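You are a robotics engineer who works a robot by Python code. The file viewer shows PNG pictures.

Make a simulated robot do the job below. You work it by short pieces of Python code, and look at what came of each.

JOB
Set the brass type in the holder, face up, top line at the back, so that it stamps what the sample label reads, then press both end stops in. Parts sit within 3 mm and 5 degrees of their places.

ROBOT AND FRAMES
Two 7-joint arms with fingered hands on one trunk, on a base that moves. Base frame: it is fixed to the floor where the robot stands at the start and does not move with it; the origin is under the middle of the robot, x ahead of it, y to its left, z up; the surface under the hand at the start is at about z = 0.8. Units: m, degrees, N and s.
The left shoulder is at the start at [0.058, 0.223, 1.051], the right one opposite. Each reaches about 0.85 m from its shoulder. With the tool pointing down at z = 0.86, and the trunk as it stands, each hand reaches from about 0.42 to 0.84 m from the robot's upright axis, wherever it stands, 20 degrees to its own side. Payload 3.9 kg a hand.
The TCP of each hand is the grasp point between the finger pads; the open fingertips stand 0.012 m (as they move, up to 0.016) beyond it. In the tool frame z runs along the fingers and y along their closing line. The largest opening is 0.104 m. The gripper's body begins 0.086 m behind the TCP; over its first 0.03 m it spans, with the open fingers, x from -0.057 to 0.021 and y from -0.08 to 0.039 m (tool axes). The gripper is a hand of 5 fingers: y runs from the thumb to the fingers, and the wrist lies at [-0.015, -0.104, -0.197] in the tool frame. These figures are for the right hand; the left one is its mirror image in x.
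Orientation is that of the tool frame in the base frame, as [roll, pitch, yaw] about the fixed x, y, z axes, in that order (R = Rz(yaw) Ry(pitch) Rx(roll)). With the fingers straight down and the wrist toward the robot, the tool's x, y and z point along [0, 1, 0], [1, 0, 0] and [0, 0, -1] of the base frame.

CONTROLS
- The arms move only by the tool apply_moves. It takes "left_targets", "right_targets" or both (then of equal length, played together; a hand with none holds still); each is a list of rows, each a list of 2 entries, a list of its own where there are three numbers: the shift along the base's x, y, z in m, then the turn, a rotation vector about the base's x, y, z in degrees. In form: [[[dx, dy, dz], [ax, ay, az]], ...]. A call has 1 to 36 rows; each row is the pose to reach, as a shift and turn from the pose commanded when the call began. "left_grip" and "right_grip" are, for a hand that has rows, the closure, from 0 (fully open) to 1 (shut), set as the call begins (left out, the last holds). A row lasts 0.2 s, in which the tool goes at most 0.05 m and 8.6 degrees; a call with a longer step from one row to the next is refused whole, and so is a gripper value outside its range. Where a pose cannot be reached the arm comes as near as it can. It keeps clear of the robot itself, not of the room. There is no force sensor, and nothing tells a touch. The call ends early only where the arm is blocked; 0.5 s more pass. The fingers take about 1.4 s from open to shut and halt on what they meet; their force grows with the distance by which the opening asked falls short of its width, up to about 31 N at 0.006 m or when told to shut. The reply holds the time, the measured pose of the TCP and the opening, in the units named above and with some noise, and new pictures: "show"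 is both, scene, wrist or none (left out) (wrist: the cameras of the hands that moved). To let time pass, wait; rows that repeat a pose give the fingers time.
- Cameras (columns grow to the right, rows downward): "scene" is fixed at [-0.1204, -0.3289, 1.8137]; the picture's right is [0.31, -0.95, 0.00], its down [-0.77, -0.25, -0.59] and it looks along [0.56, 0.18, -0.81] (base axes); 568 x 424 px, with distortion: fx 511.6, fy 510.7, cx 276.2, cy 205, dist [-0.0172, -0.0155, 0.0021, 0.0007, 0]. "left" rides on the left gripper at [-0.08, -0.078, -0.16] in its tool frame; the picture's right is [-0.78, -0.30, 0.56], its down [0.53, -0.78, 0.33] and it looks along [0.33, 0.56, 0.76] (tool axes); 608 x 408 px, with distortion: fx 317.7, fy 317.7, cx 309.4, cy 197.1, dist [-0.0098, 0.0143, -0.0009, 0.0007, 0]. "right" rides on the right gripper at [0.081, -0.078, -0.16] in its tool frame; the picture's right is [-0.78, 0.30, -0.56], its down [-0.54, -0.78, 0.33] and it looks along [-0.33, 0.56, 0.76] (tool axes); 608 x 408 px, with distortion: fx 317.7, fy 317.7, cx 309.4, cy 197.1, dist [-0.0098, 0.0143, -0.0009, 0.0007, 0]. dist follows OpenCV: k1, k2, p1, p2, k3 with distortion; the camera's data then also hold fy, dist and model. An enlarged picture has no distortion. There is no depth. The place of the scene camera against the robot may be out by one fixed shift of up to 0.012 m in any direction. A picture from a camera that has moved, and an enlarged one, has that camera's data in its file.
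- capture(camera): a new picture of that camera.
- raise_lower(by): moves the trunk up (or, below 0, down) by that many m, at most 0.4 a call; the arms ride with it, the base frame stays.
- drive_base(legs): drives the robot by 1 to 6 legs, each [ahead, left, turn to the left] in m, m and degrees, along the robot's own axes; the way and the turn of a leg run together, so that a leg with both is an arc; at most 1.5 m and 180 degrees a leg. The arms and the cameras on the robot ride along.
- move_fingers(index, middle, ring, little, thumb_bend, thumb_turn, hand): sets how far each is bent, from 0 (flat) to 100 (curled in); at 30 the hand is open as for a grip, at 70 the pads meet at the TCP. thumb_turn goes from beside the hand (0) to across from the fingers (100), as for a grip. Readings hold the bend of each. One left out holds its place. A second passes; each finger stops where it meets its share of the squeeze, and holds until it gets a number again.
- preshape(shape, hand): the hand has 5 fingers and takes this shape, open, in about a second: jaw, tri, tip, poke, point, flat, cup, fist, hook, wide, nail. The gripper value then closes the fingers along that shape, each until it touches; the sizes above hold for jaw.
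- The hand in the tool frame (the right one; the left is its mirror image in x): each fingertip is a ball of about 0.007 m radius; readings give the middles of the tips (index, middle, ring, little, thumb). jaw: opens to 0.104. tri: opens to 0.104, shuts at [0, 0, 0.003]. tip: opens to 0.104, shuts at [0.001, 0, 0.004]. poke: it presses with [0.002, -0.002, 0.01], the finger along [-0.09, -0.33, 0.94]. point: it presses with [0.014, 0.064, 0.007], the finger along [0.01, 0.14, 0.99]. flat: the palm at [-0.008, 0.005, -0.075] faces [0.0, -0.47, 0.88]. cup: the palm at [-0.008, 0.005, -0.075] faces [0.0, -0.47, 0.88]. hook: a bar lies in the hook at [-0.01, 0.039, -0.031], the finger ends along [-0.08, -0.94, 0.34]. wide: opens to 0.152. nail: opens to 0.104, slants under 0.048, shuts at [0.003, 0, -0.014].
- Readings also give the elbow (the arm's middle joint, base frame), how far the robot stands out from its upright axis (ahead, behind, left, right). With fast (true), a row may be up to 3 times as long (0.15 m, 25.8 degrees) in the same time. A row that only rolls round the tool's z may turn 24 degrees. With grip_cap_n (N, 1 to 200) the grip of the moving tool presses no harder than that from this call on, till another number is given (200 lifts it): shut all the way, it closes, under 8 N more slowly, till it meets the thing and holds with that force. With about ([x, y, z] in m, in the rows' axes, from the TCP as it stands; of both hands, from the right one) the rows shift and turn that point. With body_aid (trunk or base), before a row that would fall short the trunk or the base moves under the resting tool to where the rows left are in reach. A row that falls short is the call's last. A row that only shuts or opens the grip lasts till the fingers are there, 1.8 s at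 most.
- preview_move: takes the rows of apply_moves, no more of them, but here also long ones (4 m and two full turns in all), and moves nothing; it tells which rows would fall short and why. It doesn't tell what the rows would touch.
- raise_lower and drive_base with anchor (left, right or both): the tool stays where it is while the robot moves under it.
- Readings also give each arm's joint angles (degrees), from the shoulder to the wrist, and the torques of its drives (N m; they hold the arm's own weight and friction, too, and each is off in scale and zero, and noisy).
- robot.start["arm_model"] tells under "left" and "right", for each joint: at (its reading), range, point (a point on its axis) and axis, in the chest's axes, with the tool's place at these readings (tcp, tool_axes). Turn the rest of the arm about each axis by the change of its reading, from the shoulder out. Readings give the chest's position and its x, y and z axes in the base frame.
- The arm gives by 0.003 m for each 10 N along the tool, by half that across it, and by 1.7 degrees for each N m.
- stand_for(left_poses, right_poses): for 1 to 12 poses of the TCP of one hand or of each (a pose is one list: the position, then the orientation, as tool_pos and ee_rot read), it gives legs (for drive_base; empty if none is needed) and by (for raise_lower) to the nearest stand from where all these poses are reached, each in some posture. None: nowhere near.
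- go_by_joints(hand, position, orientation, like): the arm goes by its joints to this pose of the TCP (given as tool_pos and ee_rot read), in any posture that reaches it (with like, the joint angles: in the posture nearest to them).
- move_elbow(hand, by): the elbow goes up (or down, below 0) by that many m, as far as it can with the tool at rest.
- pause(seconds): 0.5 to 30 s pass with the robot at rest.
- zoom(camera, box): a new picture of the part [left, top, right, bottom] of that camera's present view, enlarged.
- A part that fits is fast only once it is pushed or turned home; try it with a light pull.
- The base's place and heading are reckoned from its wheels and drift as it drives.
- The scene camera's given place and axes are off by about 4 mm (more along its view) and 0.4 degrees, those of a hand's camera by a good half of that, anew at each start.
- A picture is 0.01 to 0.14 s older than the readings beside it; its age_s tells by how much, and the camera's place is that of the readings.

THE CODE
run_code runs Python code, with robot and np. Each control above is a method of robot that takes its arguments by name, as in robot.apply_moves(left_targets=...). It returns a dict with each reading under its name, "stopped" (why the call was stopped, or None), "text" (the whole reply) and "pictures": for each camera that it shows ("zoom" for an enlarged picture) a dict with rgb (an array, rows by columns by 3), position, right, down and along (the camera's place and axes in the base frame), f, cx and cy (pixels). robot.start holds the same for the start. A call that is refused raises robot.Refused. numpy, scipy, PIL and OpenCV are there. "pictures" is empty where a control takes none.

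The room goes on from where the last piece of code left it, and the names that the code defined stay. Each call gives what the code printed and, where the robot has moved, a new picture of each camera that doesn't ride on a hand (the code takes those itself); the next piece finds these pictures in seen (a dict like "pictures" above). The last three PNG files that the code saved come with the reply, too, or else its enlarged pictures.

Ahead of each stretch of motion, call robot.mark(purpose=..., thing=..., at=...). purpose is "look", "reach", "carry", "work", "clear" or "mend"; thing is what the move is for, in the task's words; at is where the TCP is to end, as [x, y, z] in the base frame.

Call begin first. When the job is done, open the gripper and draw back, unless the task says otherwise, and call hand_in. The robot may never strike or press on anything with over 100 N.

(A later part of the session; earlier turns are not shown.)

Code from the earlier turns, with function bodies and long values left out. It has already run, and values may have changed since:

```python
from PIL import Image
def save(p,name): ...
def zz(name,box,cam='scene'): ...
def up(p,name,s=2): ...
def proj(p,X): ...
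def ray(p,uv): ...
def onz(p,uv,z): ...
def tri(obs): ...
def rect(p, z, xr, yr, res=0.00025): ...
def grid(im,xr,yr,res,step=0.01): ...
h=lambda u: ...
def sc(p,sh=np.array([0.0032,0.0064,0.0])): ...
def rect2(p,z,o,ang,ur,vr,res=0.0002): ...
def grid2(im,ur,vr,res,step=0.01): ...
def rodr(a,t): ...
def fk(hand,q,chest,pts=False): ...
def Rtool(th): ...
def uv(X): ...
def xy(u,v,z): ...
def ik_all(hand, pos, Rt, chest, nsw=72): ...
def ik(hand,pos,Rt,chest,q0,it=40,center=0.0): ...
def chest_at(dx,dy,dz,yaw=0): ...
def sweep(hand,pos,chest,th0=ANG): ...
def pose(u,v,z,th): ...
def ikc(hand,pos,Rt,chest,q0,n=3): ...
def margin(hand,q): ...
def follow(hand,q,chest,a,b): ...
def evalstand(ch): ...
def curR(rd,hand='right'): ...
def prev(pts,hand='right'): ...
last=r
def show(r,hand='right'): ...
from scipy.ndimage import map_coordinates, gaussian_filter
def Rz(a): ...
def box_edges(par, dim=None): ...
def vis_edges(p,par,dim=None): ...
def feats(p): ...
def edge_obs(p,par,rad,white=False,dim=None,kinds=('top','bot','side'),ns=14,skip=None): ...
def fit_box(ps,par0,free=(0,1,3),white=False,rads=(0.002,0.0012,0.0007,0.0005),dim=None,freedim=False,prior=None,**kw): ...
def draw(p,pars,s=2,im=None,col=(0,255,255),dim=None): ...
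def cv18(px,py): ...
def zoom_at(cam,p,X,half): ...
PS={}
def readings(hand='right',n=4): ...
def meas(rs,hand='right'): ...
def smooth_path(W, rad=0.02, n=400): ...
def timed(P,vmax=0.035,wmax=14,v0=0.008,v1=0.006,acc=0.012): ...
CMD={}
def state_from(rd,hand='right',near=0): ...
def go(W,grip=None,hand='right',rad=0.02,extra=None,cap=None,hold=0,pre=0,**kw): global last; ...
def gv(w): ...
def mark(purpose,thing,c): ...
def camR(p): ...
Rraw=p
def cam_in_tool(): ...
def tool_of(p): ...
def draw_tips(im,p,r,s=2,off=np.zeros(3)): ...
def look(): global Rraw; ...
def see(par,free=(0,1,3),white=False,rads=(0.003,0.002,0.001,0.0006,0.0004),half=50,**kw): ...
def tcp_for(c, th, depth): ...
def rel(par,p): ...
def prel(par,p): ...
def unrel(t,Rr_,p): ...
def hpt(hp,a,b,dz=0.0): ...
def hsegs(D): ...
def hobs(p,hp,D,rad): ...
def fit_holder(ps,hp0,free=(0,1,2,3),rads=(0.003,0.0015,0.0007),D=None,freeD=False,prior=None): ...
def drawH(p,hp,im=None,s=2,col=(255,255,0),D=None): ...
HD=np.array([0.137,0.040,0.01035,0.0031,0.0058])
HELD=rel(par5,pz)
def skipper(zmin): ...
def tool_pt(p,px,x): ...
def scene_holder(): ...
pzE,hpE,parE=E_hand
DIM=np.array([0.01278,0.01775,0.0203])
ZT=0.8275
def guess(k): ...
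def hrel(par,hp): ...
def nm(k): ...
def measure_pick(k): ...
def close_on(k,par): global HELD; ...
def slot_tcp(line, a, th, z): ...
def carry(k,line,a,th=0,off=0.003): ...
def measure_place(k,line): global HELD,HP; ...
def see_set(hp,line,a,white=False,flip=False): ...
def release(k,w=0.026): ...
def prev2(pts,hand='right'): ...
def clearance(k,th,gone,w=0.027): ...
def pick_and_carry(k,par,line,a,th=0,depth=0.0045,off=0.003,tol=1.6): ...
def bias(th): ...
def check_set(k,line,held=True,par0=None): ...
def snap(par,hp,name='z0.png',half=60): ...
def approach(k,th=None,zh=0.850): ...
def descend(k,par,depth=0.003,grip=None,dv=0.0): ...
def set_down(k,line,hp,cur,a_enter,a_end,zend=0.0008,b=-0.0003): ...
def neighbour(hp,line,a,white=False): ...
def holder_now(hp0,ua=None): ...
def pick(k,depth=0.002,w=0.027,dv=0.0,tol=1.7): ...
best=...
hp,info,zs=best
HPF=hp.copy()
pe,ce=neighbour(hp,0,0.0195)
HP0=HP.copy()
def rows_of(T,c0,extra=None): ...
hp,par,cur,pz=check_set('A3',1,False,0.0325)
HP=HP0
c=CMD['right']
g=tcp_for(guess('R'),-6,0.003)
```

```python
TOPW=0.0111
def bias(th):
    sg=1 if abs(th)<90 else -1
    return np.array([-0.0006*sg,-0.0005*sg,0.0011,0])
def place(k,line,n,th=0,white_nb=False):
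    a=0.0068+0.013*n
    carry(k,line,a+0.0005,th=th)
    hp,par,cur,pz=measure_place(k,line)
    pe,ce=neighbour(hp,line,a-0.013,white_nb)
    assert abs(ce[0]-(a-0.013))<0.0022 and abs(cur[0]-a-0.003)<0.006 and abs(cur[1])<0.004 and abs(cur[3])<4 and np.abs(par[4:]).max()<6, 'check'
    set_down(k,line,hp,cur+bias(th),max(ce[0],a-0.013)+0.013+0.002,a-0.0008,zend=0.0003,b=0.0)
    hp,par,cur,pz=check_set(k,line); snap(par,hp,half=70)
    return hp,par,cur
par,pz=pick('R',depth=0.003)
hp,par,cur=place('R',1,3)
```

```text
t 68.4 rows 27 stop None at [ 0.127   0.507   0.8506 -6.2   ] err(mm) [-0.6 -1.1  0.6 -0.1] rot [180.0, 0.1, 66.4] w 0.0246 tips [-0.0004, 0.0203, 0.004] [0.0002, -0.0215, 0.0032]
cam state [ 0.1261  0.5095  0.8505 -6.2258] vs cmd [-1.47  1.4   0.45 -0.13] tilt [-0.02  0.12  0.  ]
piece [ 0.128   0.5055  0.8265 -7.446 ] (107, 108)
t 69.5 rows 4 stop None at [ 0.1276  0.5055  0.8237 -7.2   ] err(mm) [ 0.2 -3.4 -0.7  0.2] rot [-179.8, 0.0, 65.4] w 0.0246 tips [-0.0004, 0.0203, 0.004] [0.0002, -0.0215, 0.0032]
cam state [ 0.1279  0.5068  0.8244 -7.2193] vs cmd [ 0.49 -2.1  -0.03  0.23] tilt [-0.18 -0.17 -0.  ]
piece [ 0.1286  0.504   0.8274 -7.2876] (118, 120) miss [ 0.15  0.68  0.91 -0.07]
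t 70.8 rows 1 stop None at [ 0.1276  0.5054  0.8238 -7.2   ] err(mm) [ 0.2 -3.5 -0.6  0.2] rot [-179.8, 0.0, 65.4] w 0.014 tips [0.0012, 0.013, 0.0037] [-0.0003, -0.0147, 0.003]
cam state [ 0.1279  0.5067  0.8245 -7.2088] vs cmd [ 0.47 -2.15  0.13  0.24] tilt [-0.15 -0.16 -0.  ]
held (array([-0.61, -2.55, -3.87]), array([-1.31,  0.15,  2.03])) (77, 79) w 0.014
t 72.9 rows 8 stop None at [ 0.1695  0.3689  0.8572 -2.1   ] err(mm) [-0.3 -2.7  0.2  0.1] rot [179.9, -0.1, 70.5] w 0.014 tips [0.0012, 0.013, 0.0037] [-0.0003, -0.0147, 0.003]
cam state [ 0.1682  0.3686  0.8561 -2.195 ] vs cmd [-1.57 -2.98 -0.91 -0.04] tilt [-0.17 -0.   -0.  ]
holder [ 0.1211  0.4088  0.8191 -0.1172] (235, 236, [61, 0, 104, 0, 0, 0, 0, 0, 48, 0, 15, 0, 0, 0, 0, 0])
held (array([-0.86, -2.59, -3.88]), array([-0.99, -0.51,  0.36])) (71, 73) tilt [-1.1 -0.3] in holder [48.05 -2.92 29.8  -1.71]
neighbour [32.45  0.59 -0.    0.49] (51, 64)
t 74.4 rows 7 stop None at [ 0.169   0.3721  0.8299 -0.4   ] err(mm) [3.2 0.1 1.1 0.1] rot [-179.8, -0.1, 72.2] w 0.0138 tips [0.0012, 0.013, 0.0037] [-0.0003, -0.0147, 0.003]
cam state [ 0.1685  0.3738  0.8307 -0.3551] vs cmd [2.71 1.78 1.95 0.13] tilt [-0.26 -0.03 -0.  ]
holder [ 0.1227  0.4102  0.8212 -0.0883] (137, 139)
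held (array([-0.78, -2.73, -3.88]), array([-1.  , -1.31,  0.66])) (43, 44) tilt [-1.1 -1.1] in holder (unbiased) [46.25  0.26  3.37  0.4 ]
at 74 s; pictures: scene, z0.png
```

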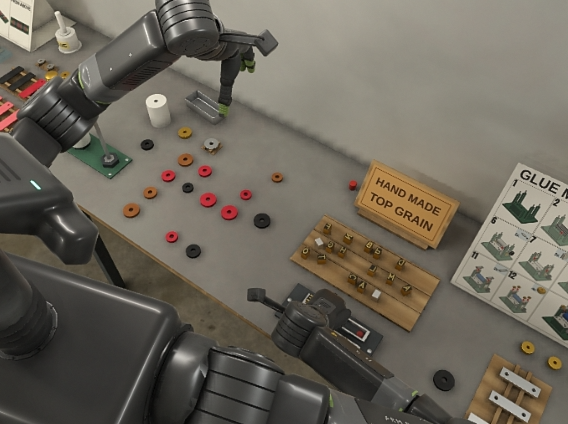

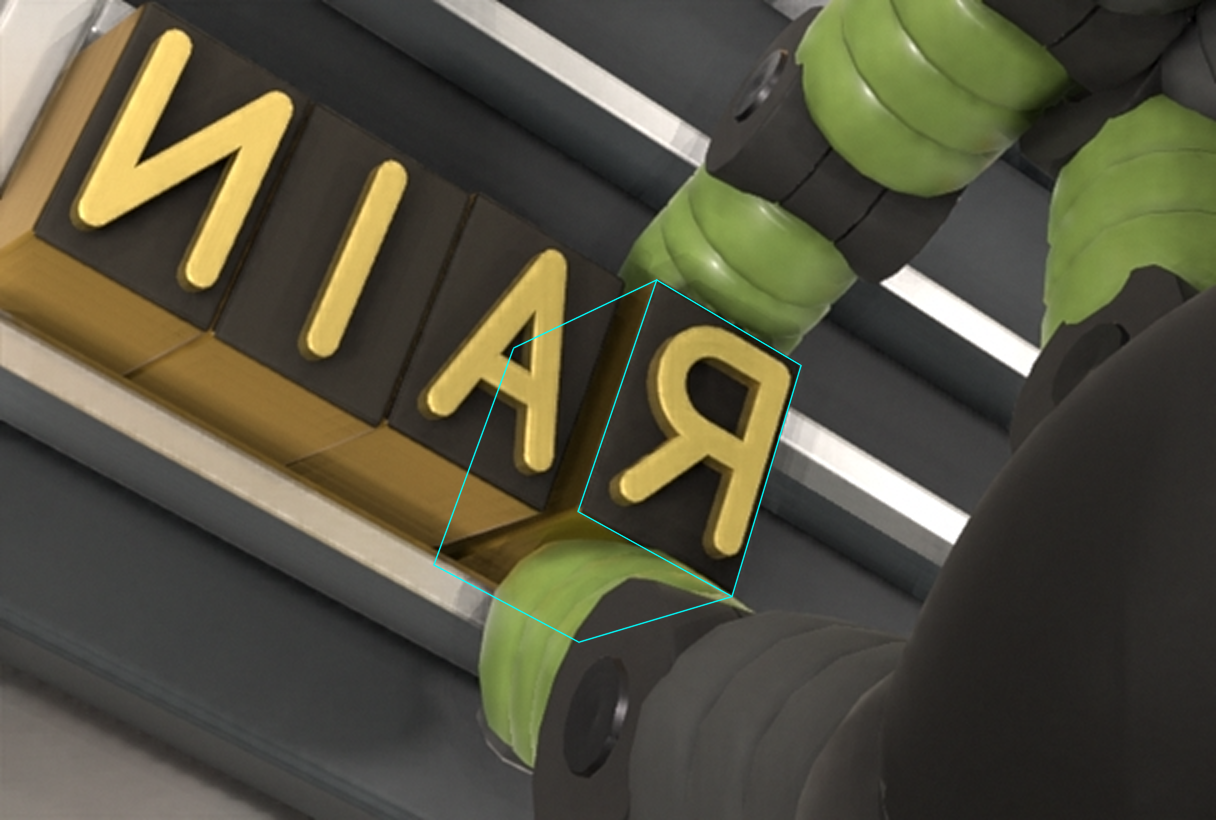

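```python
def hobs(p,hp,D,rad):
    F=feats(p); H,W=F['L'].shape; obs=[]
    for si,(a,b,n) in enumerate(hsegs(D)):
        a=np.array(a);b=np.array(b);n=np.array(n,float); end=si%8 in (5,7); ns=int(np.linalg.norm(b-a)/(0.0008 if si%8>=4 else 0.0015))
        for s_ in np.linspace(0.05,0.95,ns):
            m=a+(b-a)*s_; X=hpt(hp,*m); N=hpt(hp,*(m+n))-X
            seen_=(p['position']-X)@N>0.002
            if seen_ and not end: continue
            dpt=(X-p['position'])@p['along']; c=proj(p,X); d=proj(p,hpt(hp,*(m+(b-a)*0.01)))-c; d/=np.linalg.norm(d); nn=np.array([-d[1],d[0]])
            if nn@(proj(p,X+N*0.001)-c)<0: nn=-nn
            ppm=p['f']/dpt; Rr_=max(rad*ppm,2.5); ts=np.arange(-Rr_,Rr_+.01,0.33); pts=c+ts[:,None]*nn
            if pts.min()<4 or pts[:,0].max()>W-5 or pts[:,1].max()>H-5: continue
            g=lambda im,q=pts:map_coordinates(im,[q[:,1],q[:,0]],order=1)
            I=np.exp(g(F['L'])); sc_=gaussian_filter(-np.gradient(I),1.0); k=int(np.argmax(sc_*np.exp(-0.5*(ts/Rr_)**2)))
            if k in (0,len(ts)-1): continue
            q=np.array([c+(ts[k]-3)*nn,c+(ts[k]+3)*nn]); Li=g(F['L'],q); Si=g(F['sat'],q)
            if Li[0]-Li[1]<(0.22 if seen_ else 0.45) or abs(Si[0])>0.12 or abs(Si[1])>0.12: continue
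            obs.append((si,s_,c+ts[k]*nn-(0.00025*ppm*-1*nn if seen_ else 0),nn,ppm))
    return obs
print('calib check',fit_holder([pzE],hpE,free=(0,1,3))[0]-hpE, [ (o[0],round(float((o[2]-proj(pzE,hpt(hpE,*(np.array(hsegs(HD)[o[0]][0])*(1-o[1])+np.array(hsegs(HD)[o[0]][1])*o[1]))))@o[3]/o[4]*1e3),2)) for o in hobs(pzE,hpE,HD,0.001) if o[0] in(4,5)][::4])
release('R',0.0245)
hp,par,cur,pz=check_set('R',1,False,0.0465); print(holder_now(HP)[1])
pe,ce=neighbour(hp,1,0.0068)
snap(par,hp,'z1.png',half=100)
approach('G')
s,par,pz=measure_pick('G')
pt,info,_=see(guess('T'),free=(0,1,2,3),prior=[0,0,0.5,0,0,0]); print('T',pt,info); C,_=box_edges(pt); print(np.array([uv(x) for x in C[:4]])-par[:3])
pz=zoom_at('right',Rraw,xy(*par[:3]),90); Image.fromarray(draw(pz,[par,pt])).save('z0.png')
```

```text
calib check [-0.0001 -0.0003  0.      0.4306] [(4, -0.08), (5, -0.04), (5, -0.03), (5, 0.0), (5, 0.08), (5, 0.08), (5, 0.16)]
t 75.9 rows 1 stop None at [ 0.1686  0.3723  0.8296 -0.4   ] err(mm) [2.8 0.4 0.8 0.1] rot [-179.8, -0.1, 72.2] w 0.0237 tips [-0.0002, 0.0182, 0.0041] [0.0001, -0.0196, 0.0035]
cam state [ 0.1682  0.374   0.8305 -0.3335] vs cmd [2.4  2.06 1.69 0.15] tilt [-0.3  -0.02 -0.  ]
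holder [0.1221 0.4098 0.8216 0.0353] (190, 191)
set [46.9   0.57 -0.    0.08] (59, 61)
(191, 191, [20, 0, 62, 0, 0, 25, 0, 0, 41, 0, 1, 0, 0, 25, 0, 9])
neighbour [ 6.92  0.09 -0.   -0.18] (50, 59)
t 78.4 rows 10 stop None at [0.0955 0.551  0.8505 3.3   ] err(mm) [4.2 0.2 0.5 0.2] rot [-179.9, 0.3, 75.9] w 0.0238 tips [-0.0002, 0.0182, 0.0041] [0.0001, -0.0196, 0.0035]
cam state [0.0949 0.5524 0.8514 3.2613] vs cmd [3.6  1.63 1.36 0.13] tilt [ 0.11 -0.03  0.  ]
piece [0.094  0.5473 0.8276 2.9411] (119, 119)
T [  0.0943   0.5092   0.8284 -52.4181   0.       0.    ] (107, 108)
[[-0.0106 -0.0384  0.0007]
 [-0.0028 -0.0486  0.0007]
 [ 0.0113 -0.0377  0.0007]
 [ 0.0035 -0.0276  0.0007]]
at 78 s; pictures: scene, z1.png, z0.png
```

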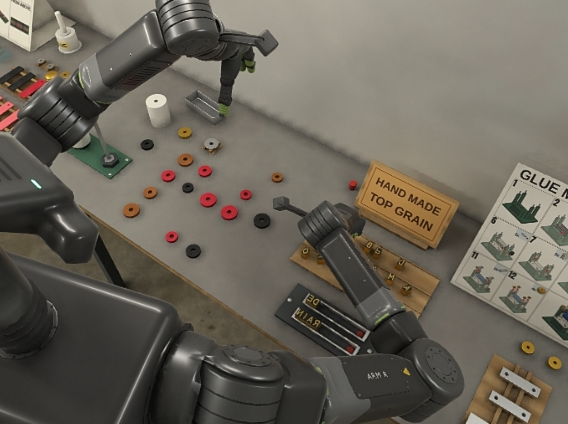

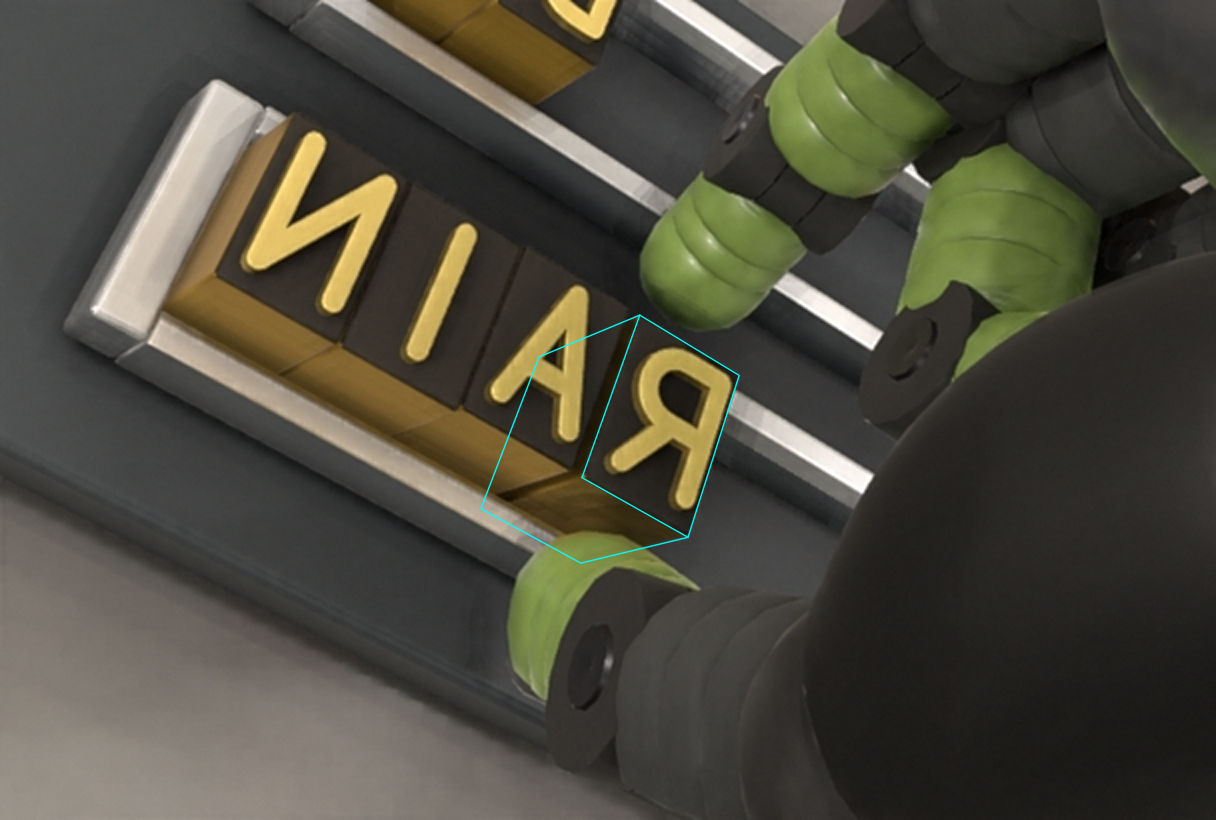

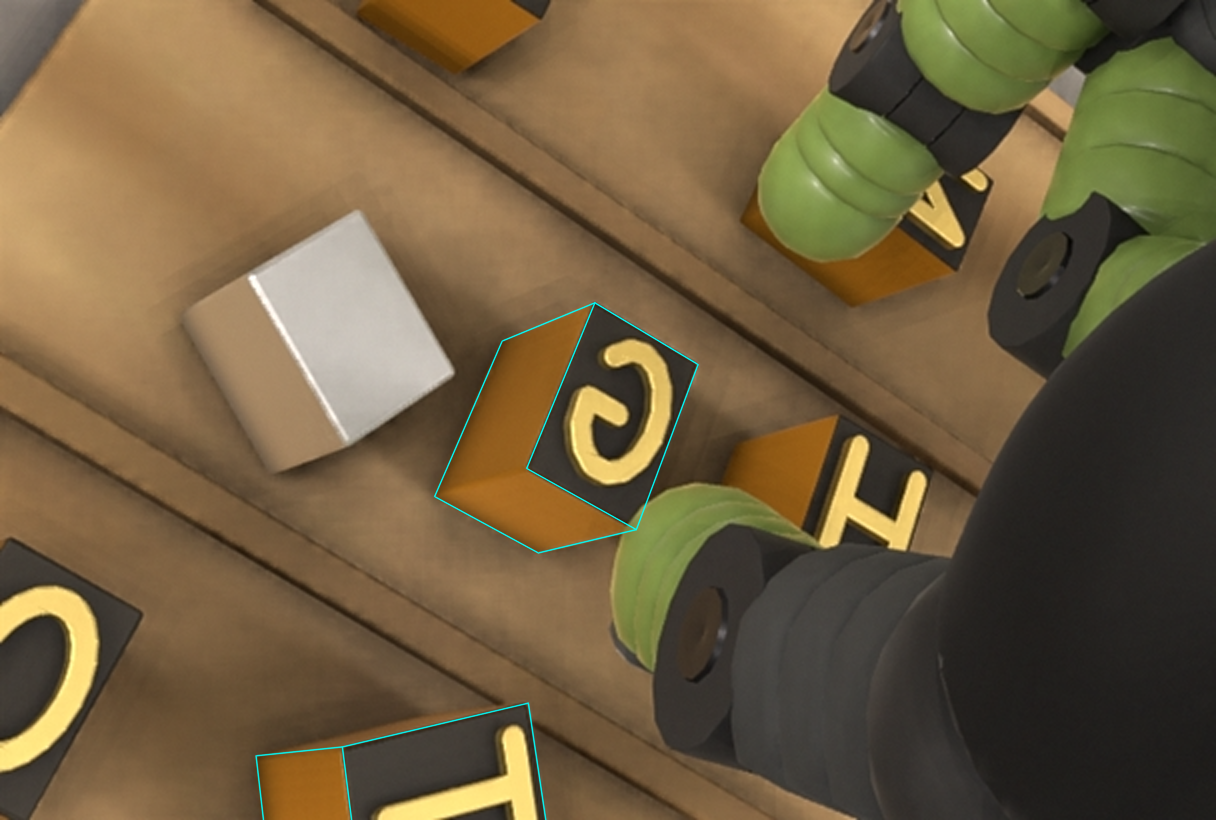

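```python
parx=par+[-0.0012,0,0,0,0,0]
s=CMD['right']; g=tcp_for(parx,par[3],0.002)+[0,0.001,0,0]; mark('reach',nm('G'),g)
go([g+[0,0,0.012,0],g],rad=0.007,vmax=0.009,v0=0.006,v1=0.003,acc=0.004)
s,R,tilt=look()
par2,info,pz=see(par,free=(0,1,2,3),rads=(0.002,0.001,0.0006,0.0004),prior=[0,0,0.3,0,0,0])
print(par2,info,'miss',(tcp_for(par2,par2[3],0.003)-s)*[1e3,1e3,1e3,1])
pz=zoom_at('right',Rraw,xy(par[0],par[1]-0.012,par[2]),90); Image.fromarray(draw(pz,[par2,pt+np.r_[(par2-par)[:3],0,0,0]])).save('z0.png')
```

```text
t 79.5 rows 4 stop None at [0.0897 0.5504 0.8253 2.9   ] err(mm) [-1.9 -1.1 -1.2 -0. ] rot [-179.9, 0.1, 75.5] w 0.0237 tips [-0.0002, 0.0182, 0.0041] [0.0001, -0.0196, 0.0035]
cam state [0.0904 0.5517 0.8263 2.8699] vs cmd [-1.25  0.18 -0.25 -0.07] tilt [ 0.09 -0.07  0.  ]
[0.0941 0.5482 0.8275 3.3093 0.     0.    ] (103, 106) miss [ 2.5218 -0.2674 -0.8696  0.4395]
at 80 s; pictures: scene, z0.png
```

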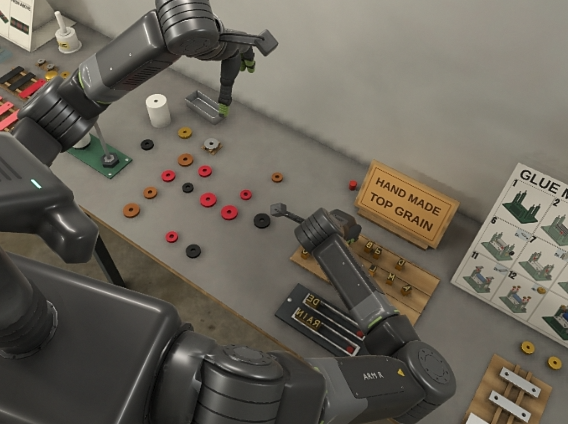

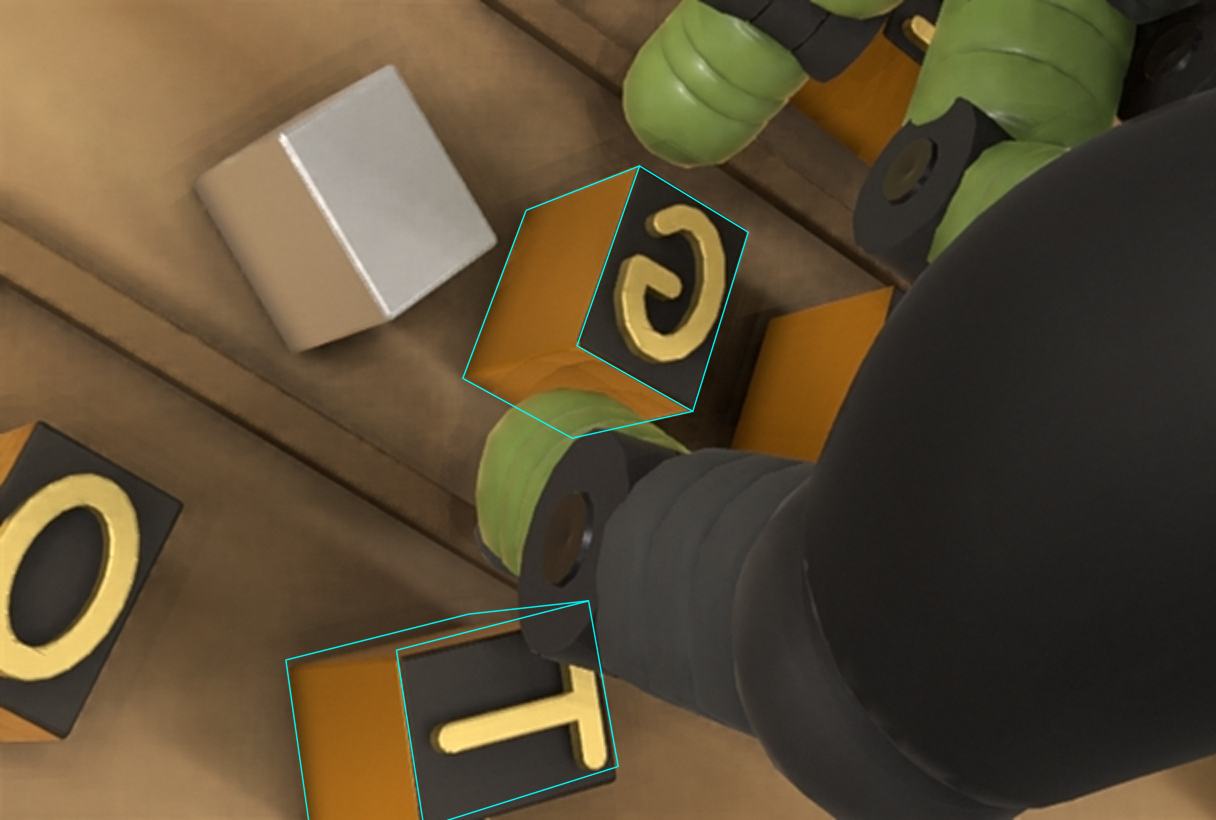

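```python
def set_down(k,line,hp,cur,a_enter,a_end,zend=0.0008,b=-0.0003):
    s=CMD['right']; g=s+np.array([a_end,b,zend,0])-cur; dx=a_enter-a_end
    g[2]=max(g[2],hp[2]+0.0086)
    mark('carry',nm(k),g)
    top=max(min(0.023,s[2]-g[2]-0.002),0.01)
    go([g+[dx,0,top,0],g+[dx,0,0.0003,0],g],rad=0.003,vmax=0.008,v0=0.004,v1=0.0015,acc=0.003,hold=1)
def place(k,line,n,th=0,white_nb=False,gap=0.0):
    a=0.0068+0.013*n
    carry(k,line,a+gap,th=th)
    hp,par,cur,pz=measure_place(k,line)
    pe,ce=neighbour(hp,line,a-0.013+gap,white_nb)
    assert abs(ce[0]-(a-0.013+gap))<0.0015 and abs(cur[0]-a-0.003)<0.006 and abs(cur[1])<0.005 and abs(cur[3])<4 and np.abs(par[4:]).max()<6, 'check'
    set_down(k,line,hp,cur+bias(th),max(ce[0],a-0.013+gap)+0.013+0.0018,a-0.0015,zend=0.0,b=0.0)
    hp,par,cur,pz=check_set(k,line); snap(par,hp,half=70)
    return hp,par,cur
c=CMD['right']; go([c+[0.002,0,-0.0008,0]],vmax=0.003,v0=0.002,v1=0.002)
par,pz=close_on('G',par2)
hp,par,cur=place('G',1,4,gap=0.0011)
```

```text
t 80.2 rows 1 stop None at [0.0911 0.5512 0.8262 2.9   ] err(mm) [-2.5 -0.3  0.5 -0. ] rot [-179.9, 0.1, 75.5] w 0.0237 tips [-0.0002, 0.0182, 0.0041] [0.0001, -0.0196, 0.0035]
t 81.5 rows 1 stop None at [0.0916 0.5512 0.8261 2.9   ] err(mm) [-2.  -0.3  0.4 -0. ] rot [-179.9, 0.1, 75.5] w 0.015 tips [0.001, 0.0131, 0.0044] [0.0003, -0.015, 0.0028]
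cam state [0.0913 0.5524 0.8247 2.8768] vs cmd [-2.28  0.93 -1.07 -0.06] tilt [ 0.08 -0.06  0.  ]
held (array([-1.6 , -2.97, -2.89]), array([-0.56,  0.14,  1.56])) (76, 76) w 0.015
t 84.0 rows 10 stop None at [ 0.1817  0.3706  0.8581 -1.8   ] err(mm) [-0.7 -1.4  1.1 -0.1] rot [-179.8, 0.1, 70.8] w 0.0147 tips [0.0006, 0.0119, 0.0033] [0.0003, -0.015, 0.0028]
cam state [ 0.1824  0.3716  0.8578 -1.7703] vs cmd [-0.03 -0.35  0.82 -0.08] tilt [ 0.06 -0.1   0.  ]
holder [ 0.1223  0.4089  0.8201 -0.1101] (320, 324, [79, 0, 119, 0, 0, 25, 0, 0, 40, 0, 28, 0, 0, 25, 0, 0])
held (array([-1.3 , -2.91, -2.88]), array([-1.11, -0.41,  0.32])) (74, 75) tilt [-1.2 -0.5] in holder [61.43 -0.38 29.47 -1.34]
neighbour [46.92  0.55 -0.    0.17] (66, 67)
t 85.5 rows 7 stop None at [ 0.1787  0.3734  0.8298 -0.5   ] err(mm) [-0.1  0.9  1.1 -0.1] rot [-179.9, 0.0, 72.1] w 0.0147 tips [0.0006, 0.0119, 0.0033] [0.0003, -0.015, 0.0028]
cam state [ 0.1798  0.3737  0.8295 -0.4405] vs cmd [ 1.01  1.21  0.8  -0.01] tilt [ 0.03 -0.03  0.  ]
holder [0.1229 0.4098 0.8206 0.0416] (199, 199)
held (array([-1.31, -2.58, -2.88]), array([ -1.1 , -13.27,   0.83])) (42, 44) tilt [ -1.1 -13.3] in holder (unbiased) [59.98  0.56  1.84  0.35]
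at 86 s; pictures: scene, z0.png
```

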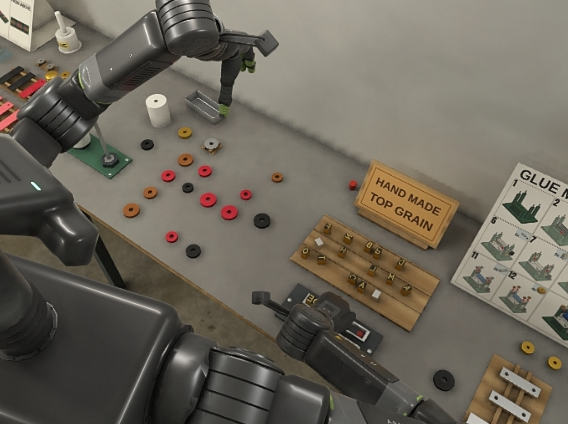

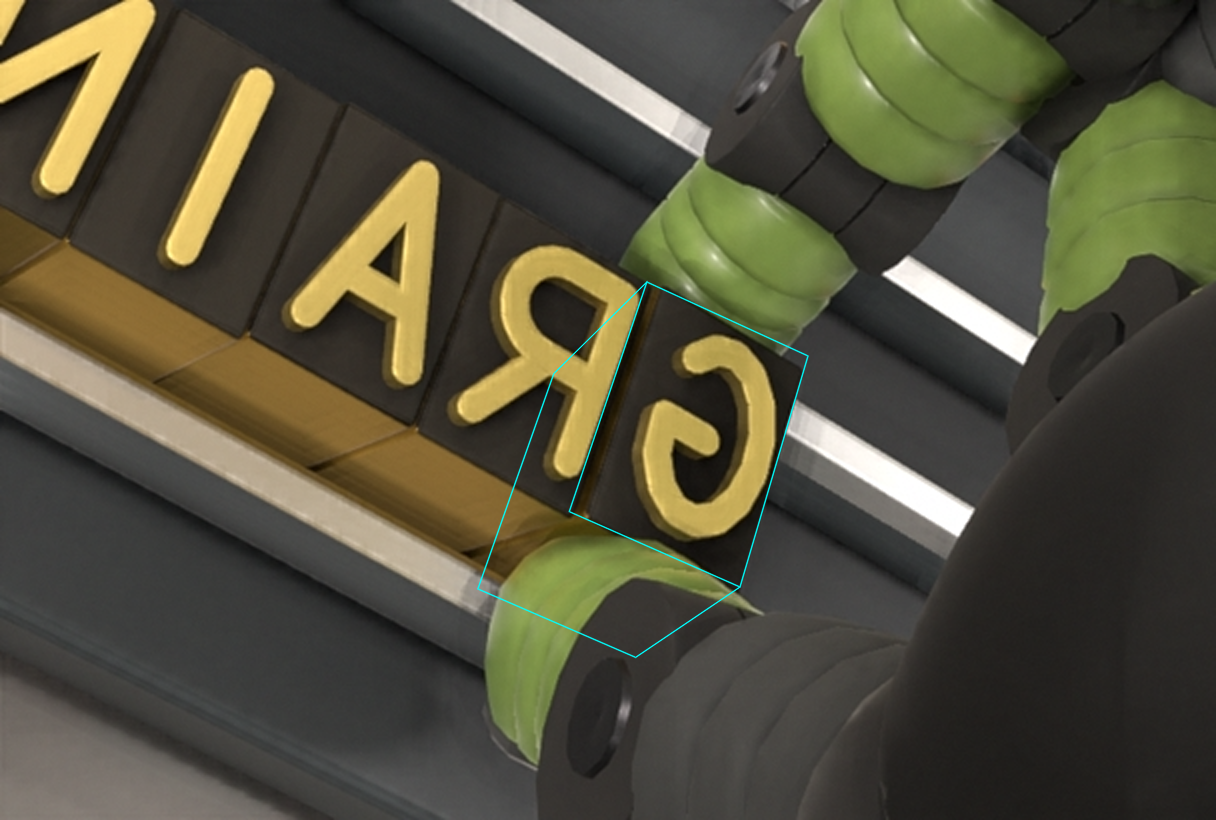

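```python
release('G',0.0255)
hp,par,cur,pz=check_set('G',1,False,0.059); snap(par,hp,'z1.png',half=100)
approach('S2')
s,par,pz=measure_pick('S2')
pp,dd,info=fit_box([pz],par,free=(0,1,3),freedim=True,white=True,rads=(0.0005,0.0003)); print(dd*1e3,info)
pa,info,_=see(guess('A1'),free=(0,1,2,3),prior=[0,0,0.5,0,0,0]); print('A1',pa,info,(pa-PS['A1'])[:3],(par-PS['S2'])[:3])
Image.fromarray(draw(pz,[par])).save('z0.png')
```

```text
t 87.0 rows 1 stop None at [ 0.1778  0.3714  0.8278 -0.4   ] err(mm) [-1.  -1.1 -0.9  0. ] rot [-179.6, -0.1, 72.2] w 0.0265 tips [0.0001, 0.02, 0.0042] [0.0003, -0.0215, 0.0034]
cam state [ 0.178   0.373   0.8283 -0.3654] vs cmd [-0.87  0.47 -0.49  0.06] tilt [-0.2  -0.24 -0.  ]
holder [ 0.1233  0.4095  0.821  -0.0051] (193, 213)
set [58.81  0.31 -0.    0.36] (47, 54)
t 89.1 rows 8 stop None at [0.2349 0.5034 0.8475 0.8   ] err(mm) [-0.3 -0.6 -2.5  0.1] rot [-179.8, -0.1, 73.4] w 0.0269 tips [0.0001, 0.02, 0.0042] [0.0, -0.0203, 0.003]
cam state [0.2347 0.5028 0.8478 0.7357] vs cmd [-0.48 -1.18 -2.16  0.08] tilt [-0.09 -0.11 -0.  ]
piece [0.2371 0.5024 0.8233 0.3216] (101, 115)
[12.9451 17.9849 19.2607] (109, 110)
A1 [0.2008 0.5005 0.8285 3.3239 0.     0.    ] (120, 122) [-0.     -0.0041  0.0057] [ 0.0013 -0.0014  0.0005]
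at 89 s; pictures: scene, z1.png, z0.png
```

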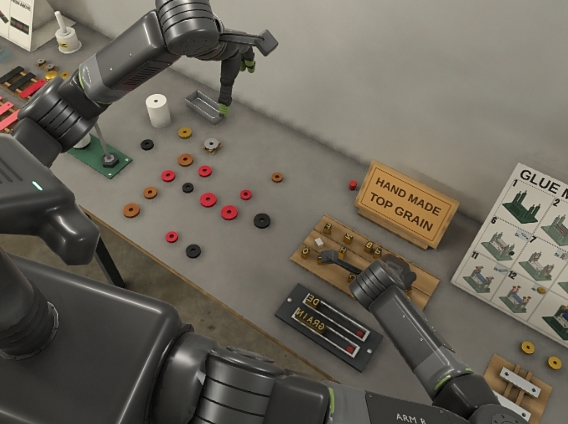

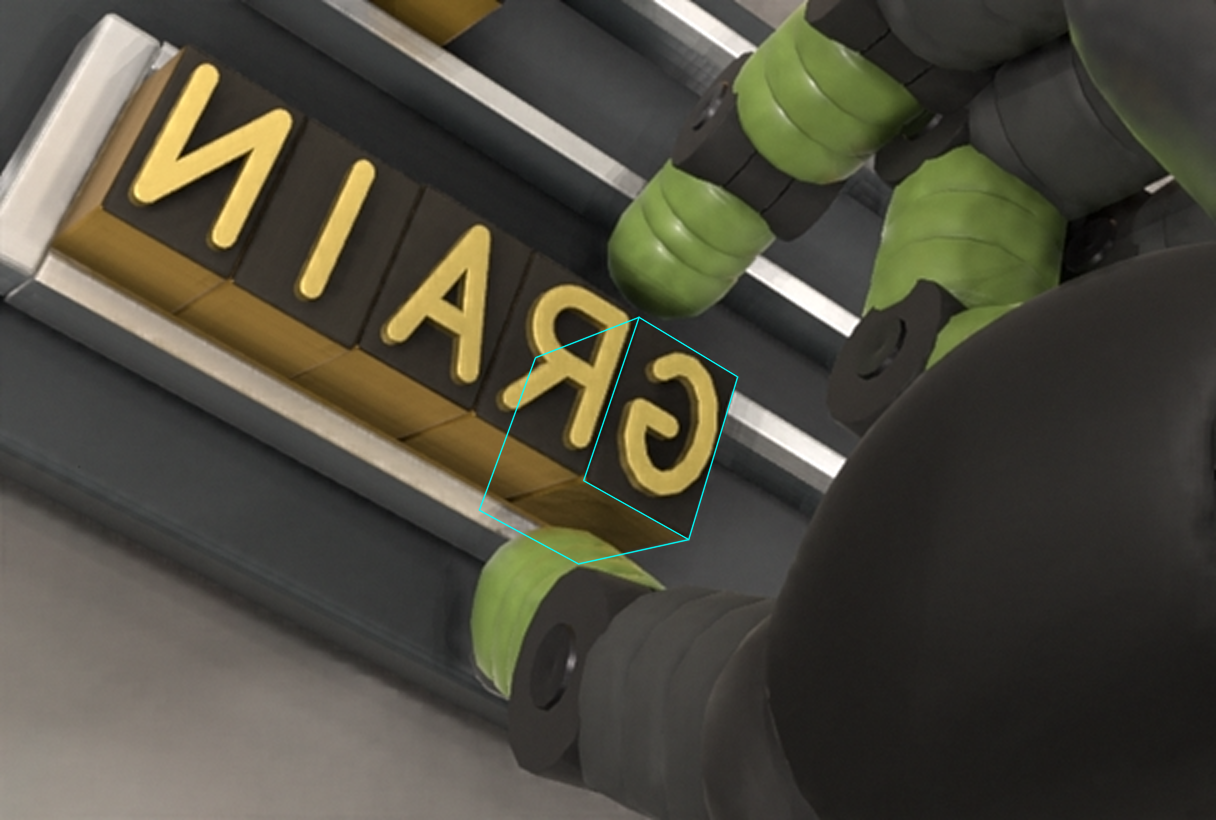

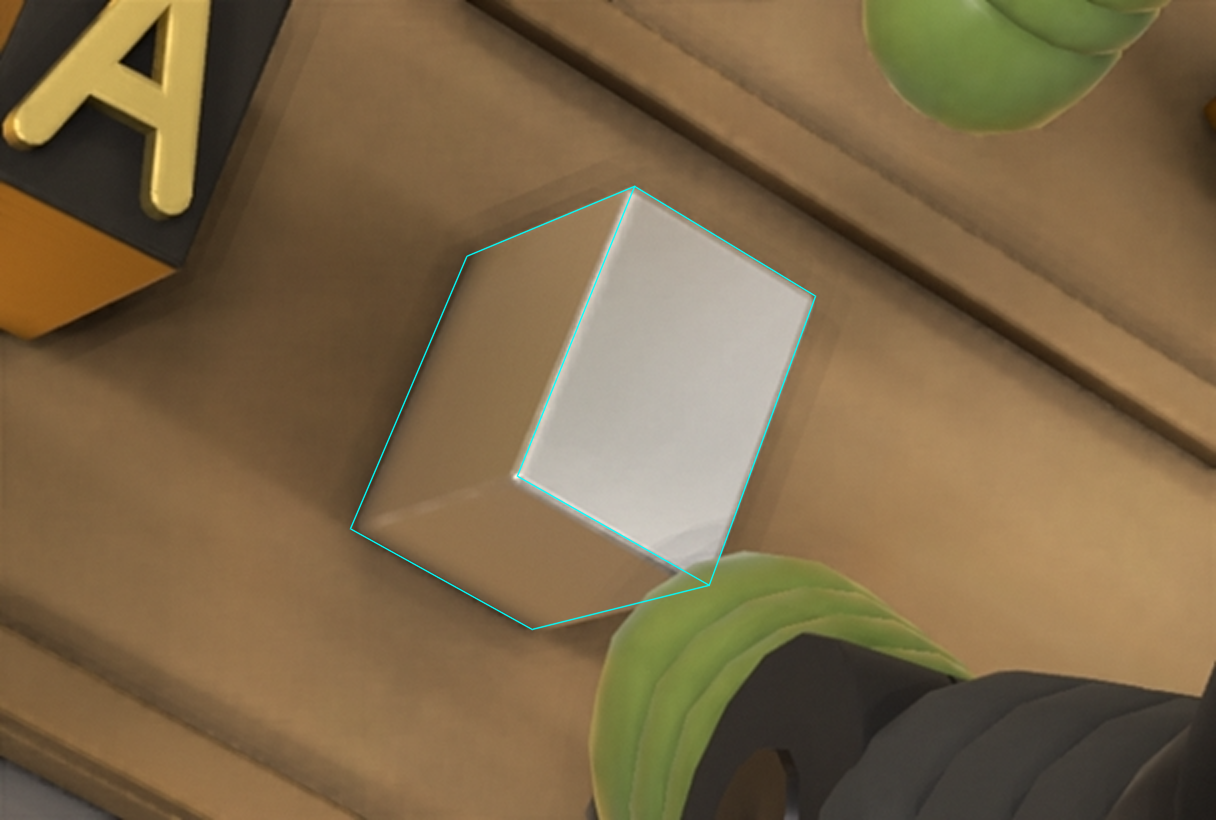

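```python
zt=[]
for k in ['A1','C','L','M','A2','H']:
    pa,info,_=see(guess(k),free=(0,1,2,3),prior=[0,0,0.2,0,0,0]); print(k,pa[:4],info); zt.append(pa[2])
zt=np.median(zt); print(zt)
for z in (0.823,0.825,0.826,0.827):
    X=xy(*par[:3]); d=X-pz['position']; X2=uv(pz['position']+d*(z-pz['position'][2])/d[2])
    pp,dd,info=fit_box([pz],np.r_[X2,par[3]],free=(0,1,3),freedim=True,white=True,rads=(0.0006,0.0004,0.0003),dim=np.array([0.0128,0.0178,0.019])); print(z,pp[:4],dd*1e3,info,'floor',z-dd[2],'vs',zt-0.0203)
```

```text
A1 [0.2008 0.5005 0.8284 3.2823] (120, 122)
C [ 0.1749  0.5052  0.8293 96.6259] (121, 122)
L [ 0.1996  0.5491  0.8275 -0.1438] (118, 122)
M [0.2427 0.5541 0.8273 9.0167] (80, 80)
A2 [  0.2831   0.5498   0.8271 -30.1435] (40, 43)
H [0.1223 0.5515 0.828  2.661 ] (121, 122)
0.8277766707552998
0.823 [0.2371 0.5023 0.823  0.3147] [12.9686 18.0363 19.2405] (110, 110) floor 0.803759533754907 vs 0.8074766707552998
0.825 [0.2363 0.5015 0.825  0.2511] [12.8265 17.8521 19.0141] (109, 109) floor 0.8059858926674023 vs 0.8074766707552998
0.826 [0.2358 0.5011 0.826  0.2604] [12.7591 17.7521 18.9073] (109, 109) floor 0.8070927176892808 vs 0.8074766707552998
0.827 [0.2354 0.5006 0.827  0.296 ] [12.6914 17.6521 18.8036] (109, 109) floor 0.8081964206704193 vs 0.8074766707552998
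at 89 s; pictures: 357_zoom.png, 358_zoom.png, 359_zoom.png
```

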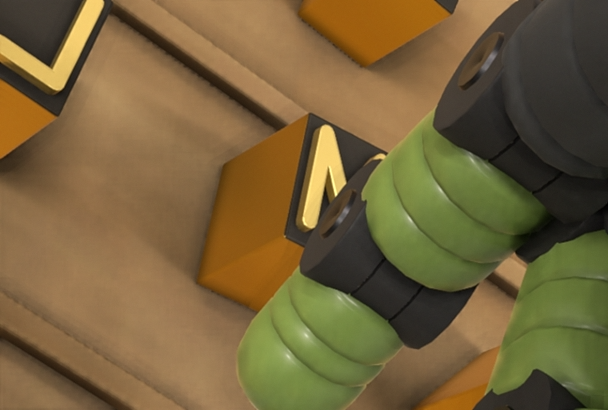

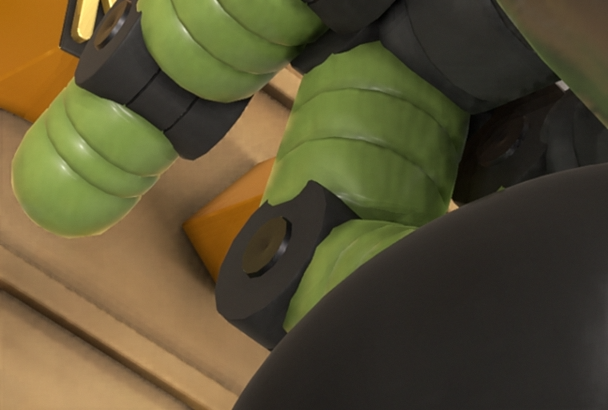

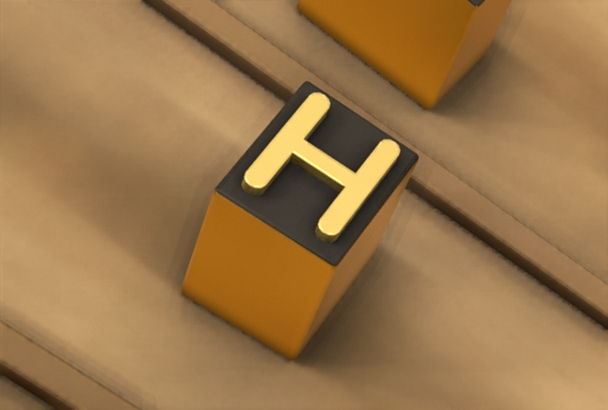

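```python
DIMW=np.array([0.01276,0.01776,0.0189])
def see(par,free=(0,1,3),white=False,rads=(0.003,0.002,0.001,0.0006,0.0004),half=50,**kw):
    pz=zoom_at('right',Rraw,xy(*par[:3])-[0,0,0.008],half)
    par,info=fit_box([pz],par,free=free,white=white,rads=rads,dim=DIMW if white else DIM,**kw); return par,info,pz
def guess(k):
    c=PS[k].copy(); c[2]=ZT; c[0]+=0.0005; c[1]-=0.003
    if k[0]=='S': c[2]-=0.0014; c[1]+=0.0007
    return c
def see_set(hp,line,a,white=False,flip=False):
    c=uv(hpt(hp,a,-line*HD[1],TOPW-(0.0014 if white else 0)))
    par,info,pz=see(np.r_[c,hp[3],0,0],free=(0,1,3),white=white,rads=(0.002,0.001,0.0006,0.0004),skip=skipper(hp[2]+0.004))
    cur=hrel(par,hp); cur[1]+=line*HD[1]; return par,cur,info,pz
def check_set(k,line,held=True,par0=None):
    s,R,tilt=look(); hp,info,zs=holder_now(HP); print('holder',hp,info[:2])
    if held:
        par,info,pz=see(unrel(*HELD,Rraw),free=(0,1,2,3),white=k[0]=='S',rads=(0.0007,0.0005,0.0003),prior=[0,0,2,0,1,1],kinds=('top',))
        cur=hrel(par,hp)+bias(s[3])+[0,line*HD[1],0.0014*(k[0]=='S'),0]; print('held',prel(par,pz),info,'in holder (unbiased)',(cur*[1e3,1e3,1e3,1]).round(2))
    else:
        par,cur,info,pz=see_set(hp,line,par0,white=k[0]=='S'); print('set',(cur*[1e3,1e3,1e3,1]).round(2),info)
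    return hp,par,cur,pz
def place(k,line,n,th=0,white_nb=False,gap=0.0):
    a=0.0068+0.013*n
    carry(k,line,a+gap,th=th)
    hp,par,cur,pz=measure_place(k,line); Image.fromarray(draw(pz,[par])).save('z2.png')
    cur[2]+=0.0014*(k[0]=='S')
    pe,ce=neighbour(hp,line,a-0.013+gap,white_nb)
    assert abs(ce[0]-(a-0.013+gap))<0.0015 and abs(cur[0]-a-0.003)<0.006 and abs(cur[1])<0.005 and abs(cur[3])<4 and np.abs(par[4:]).max()<6, 'check'
    set_down(k,line,hp,cur+bias(th),max(ce[0],a-0.013+gap)+0.013+0.0018,a-0.0013,zend=0.0,b=0.0)
    hp,par,cur,pz=check_set(k,line); snap(par,hp,half=70)
    return hp,par,cur
def grasp(k,par,depth=0.003,tol=1.8,dv=0.0,grip=None):
    par,pz,miss=descend(k,par,depth,dv=dv,grip=grip)
    if max(abs(miss[0]),abs(miss[1]+dv*1e3))>tol or miss[2]<-1.6 or miss[2]>2.5:
        print('correcting'); c=CMD['right']; go([c+miss/[1e3,1e3,1e3,1]],vmax=0.003,v0=0.002,v1=0.002)
    par,pz=close_on(k,par)
    assert 0.010<last['right_width']<0.018
    return par,pz
par=np.array([0.2357,0.501,0.8263,0.27,0,0])
par,pz=grasp('S2',par,depth=0.0027); Image.fromarray(draw(pz,[par],dim=DIMW)).save('z1.png')
hp,par,cur=place('S2',1,5)
```

```text
t 90.2 rows 4 stop None at [0.2353 0.5049 0.8257 0.1   ] err(mm) [ 0.6  0.6  1.2 -0.2] rot [-179.8, -0.1, 72.7] w 0.0269 tips [0.0001, 0.02, 0.0042] [0.0, -0.0203, 0.003]
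cam state [0.2354 0.5066 0.8257 0.2353] vs cmd [ 0.67  2.34  1.21 -0.03] tilt [-0.28 -0.11 -0.  ]
piece [0.2362 0.503  0.8258 0.2479] (107, 107) miss [-0.2  -0.35 -1.67  0.01]
correcting
t 90.8 rows 1 stop None at [0.2349 0.5047 0.8229 0.1   ] err(mm) [ 0.4  0.8  0.1 -0.2] rot [-179.9, -0.1, 72.7] w 0.0269 tips [0.0001, 0.02, 0.0042] [0.0, -0.0203, 0.003]
t 92.3 rows 1 stop None at [0.2347 0.5046 0.8229 0.1   ] err(mm) [ 0.3  0.6  0.1 -0.2] rot [-179.9, -0.1, 72.7] w 0.0145 tips [0.0008, 0.0139, 0.0042] [-0.0002, -0.0148, 0.0023]
cam state [0.2355 0.5052 0.8238 0.2131] vs cmd [ 0.98  1.22  0.92 -0.07] tilt [-0.23 -0.18 -0.  ]
held (array([-1.55, -2.67, -3.19]), array([-0.83, -0.46,  1.81])) (77, 81) w 0.0145
t 94.4 rows 8 stop None at [ 0.193   0.372   0.8566 -1.7   ] err(mm) [-1.4  0.4 -0.4  0.2] rot [-179.7, -0.1, 70.9] w 0.0147 tips [0.0013, 0.0123, 0.003] [-0.0002, -0.0148, 0.0023]
cam state [ 0.1937  0.374   0.8569 -1.6678] vs cmd [-0.63  2.33 -0.1   0.27] tilt [-0.18 -0.22 -0.  ]
holder [ 0.1217  0.4098  0.8203 -0.1125] (333, 336, [82, 0, 124, 0, 1, 25, 0, 0, 40, 0, 31, 0, 0, 25, 0, 0])
held (array([-1.26, -2.57, -3.19]), array([-1.85, -0.46,  0.61])) (69, 70) tilt [-2.1 -0.3] in holder [73.39  1.31 28.71 -0.95]
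neighbour [59.25  0.33 -0.    0.34] (60, 61)
t 95.9 rows 7 stop None at [ 0.1926  0.37    0.8299 -1.2   ] err(mm) [ 1.1 -3.1  1.  -0.5] rot [-179.6, -0.1, 71.4] w 0.0147 tips [0.0004, 0.0126, 0.0046] [-0.0002, -0.0148, 0.0023]
cam state [ 0.1923  0.3735  0.8304 -1.2599] vs cmd [ 0.87  0.3   1.47 -0.54] tilt [-0.14 -0.25 -0.  ]
holder [ 0.1218  0.4106  0.8204 -0.1495] (231, 232)
held (array([ 1.19, 94.27, -3.66]), array([-1.85, -0.46,  0.8 ])) (10, 10) in holder (unbiased) [70.73 96.47  4.6  -0.31]
at 96 s; pictures: scene, z1.png, z2.png, z0.png
```

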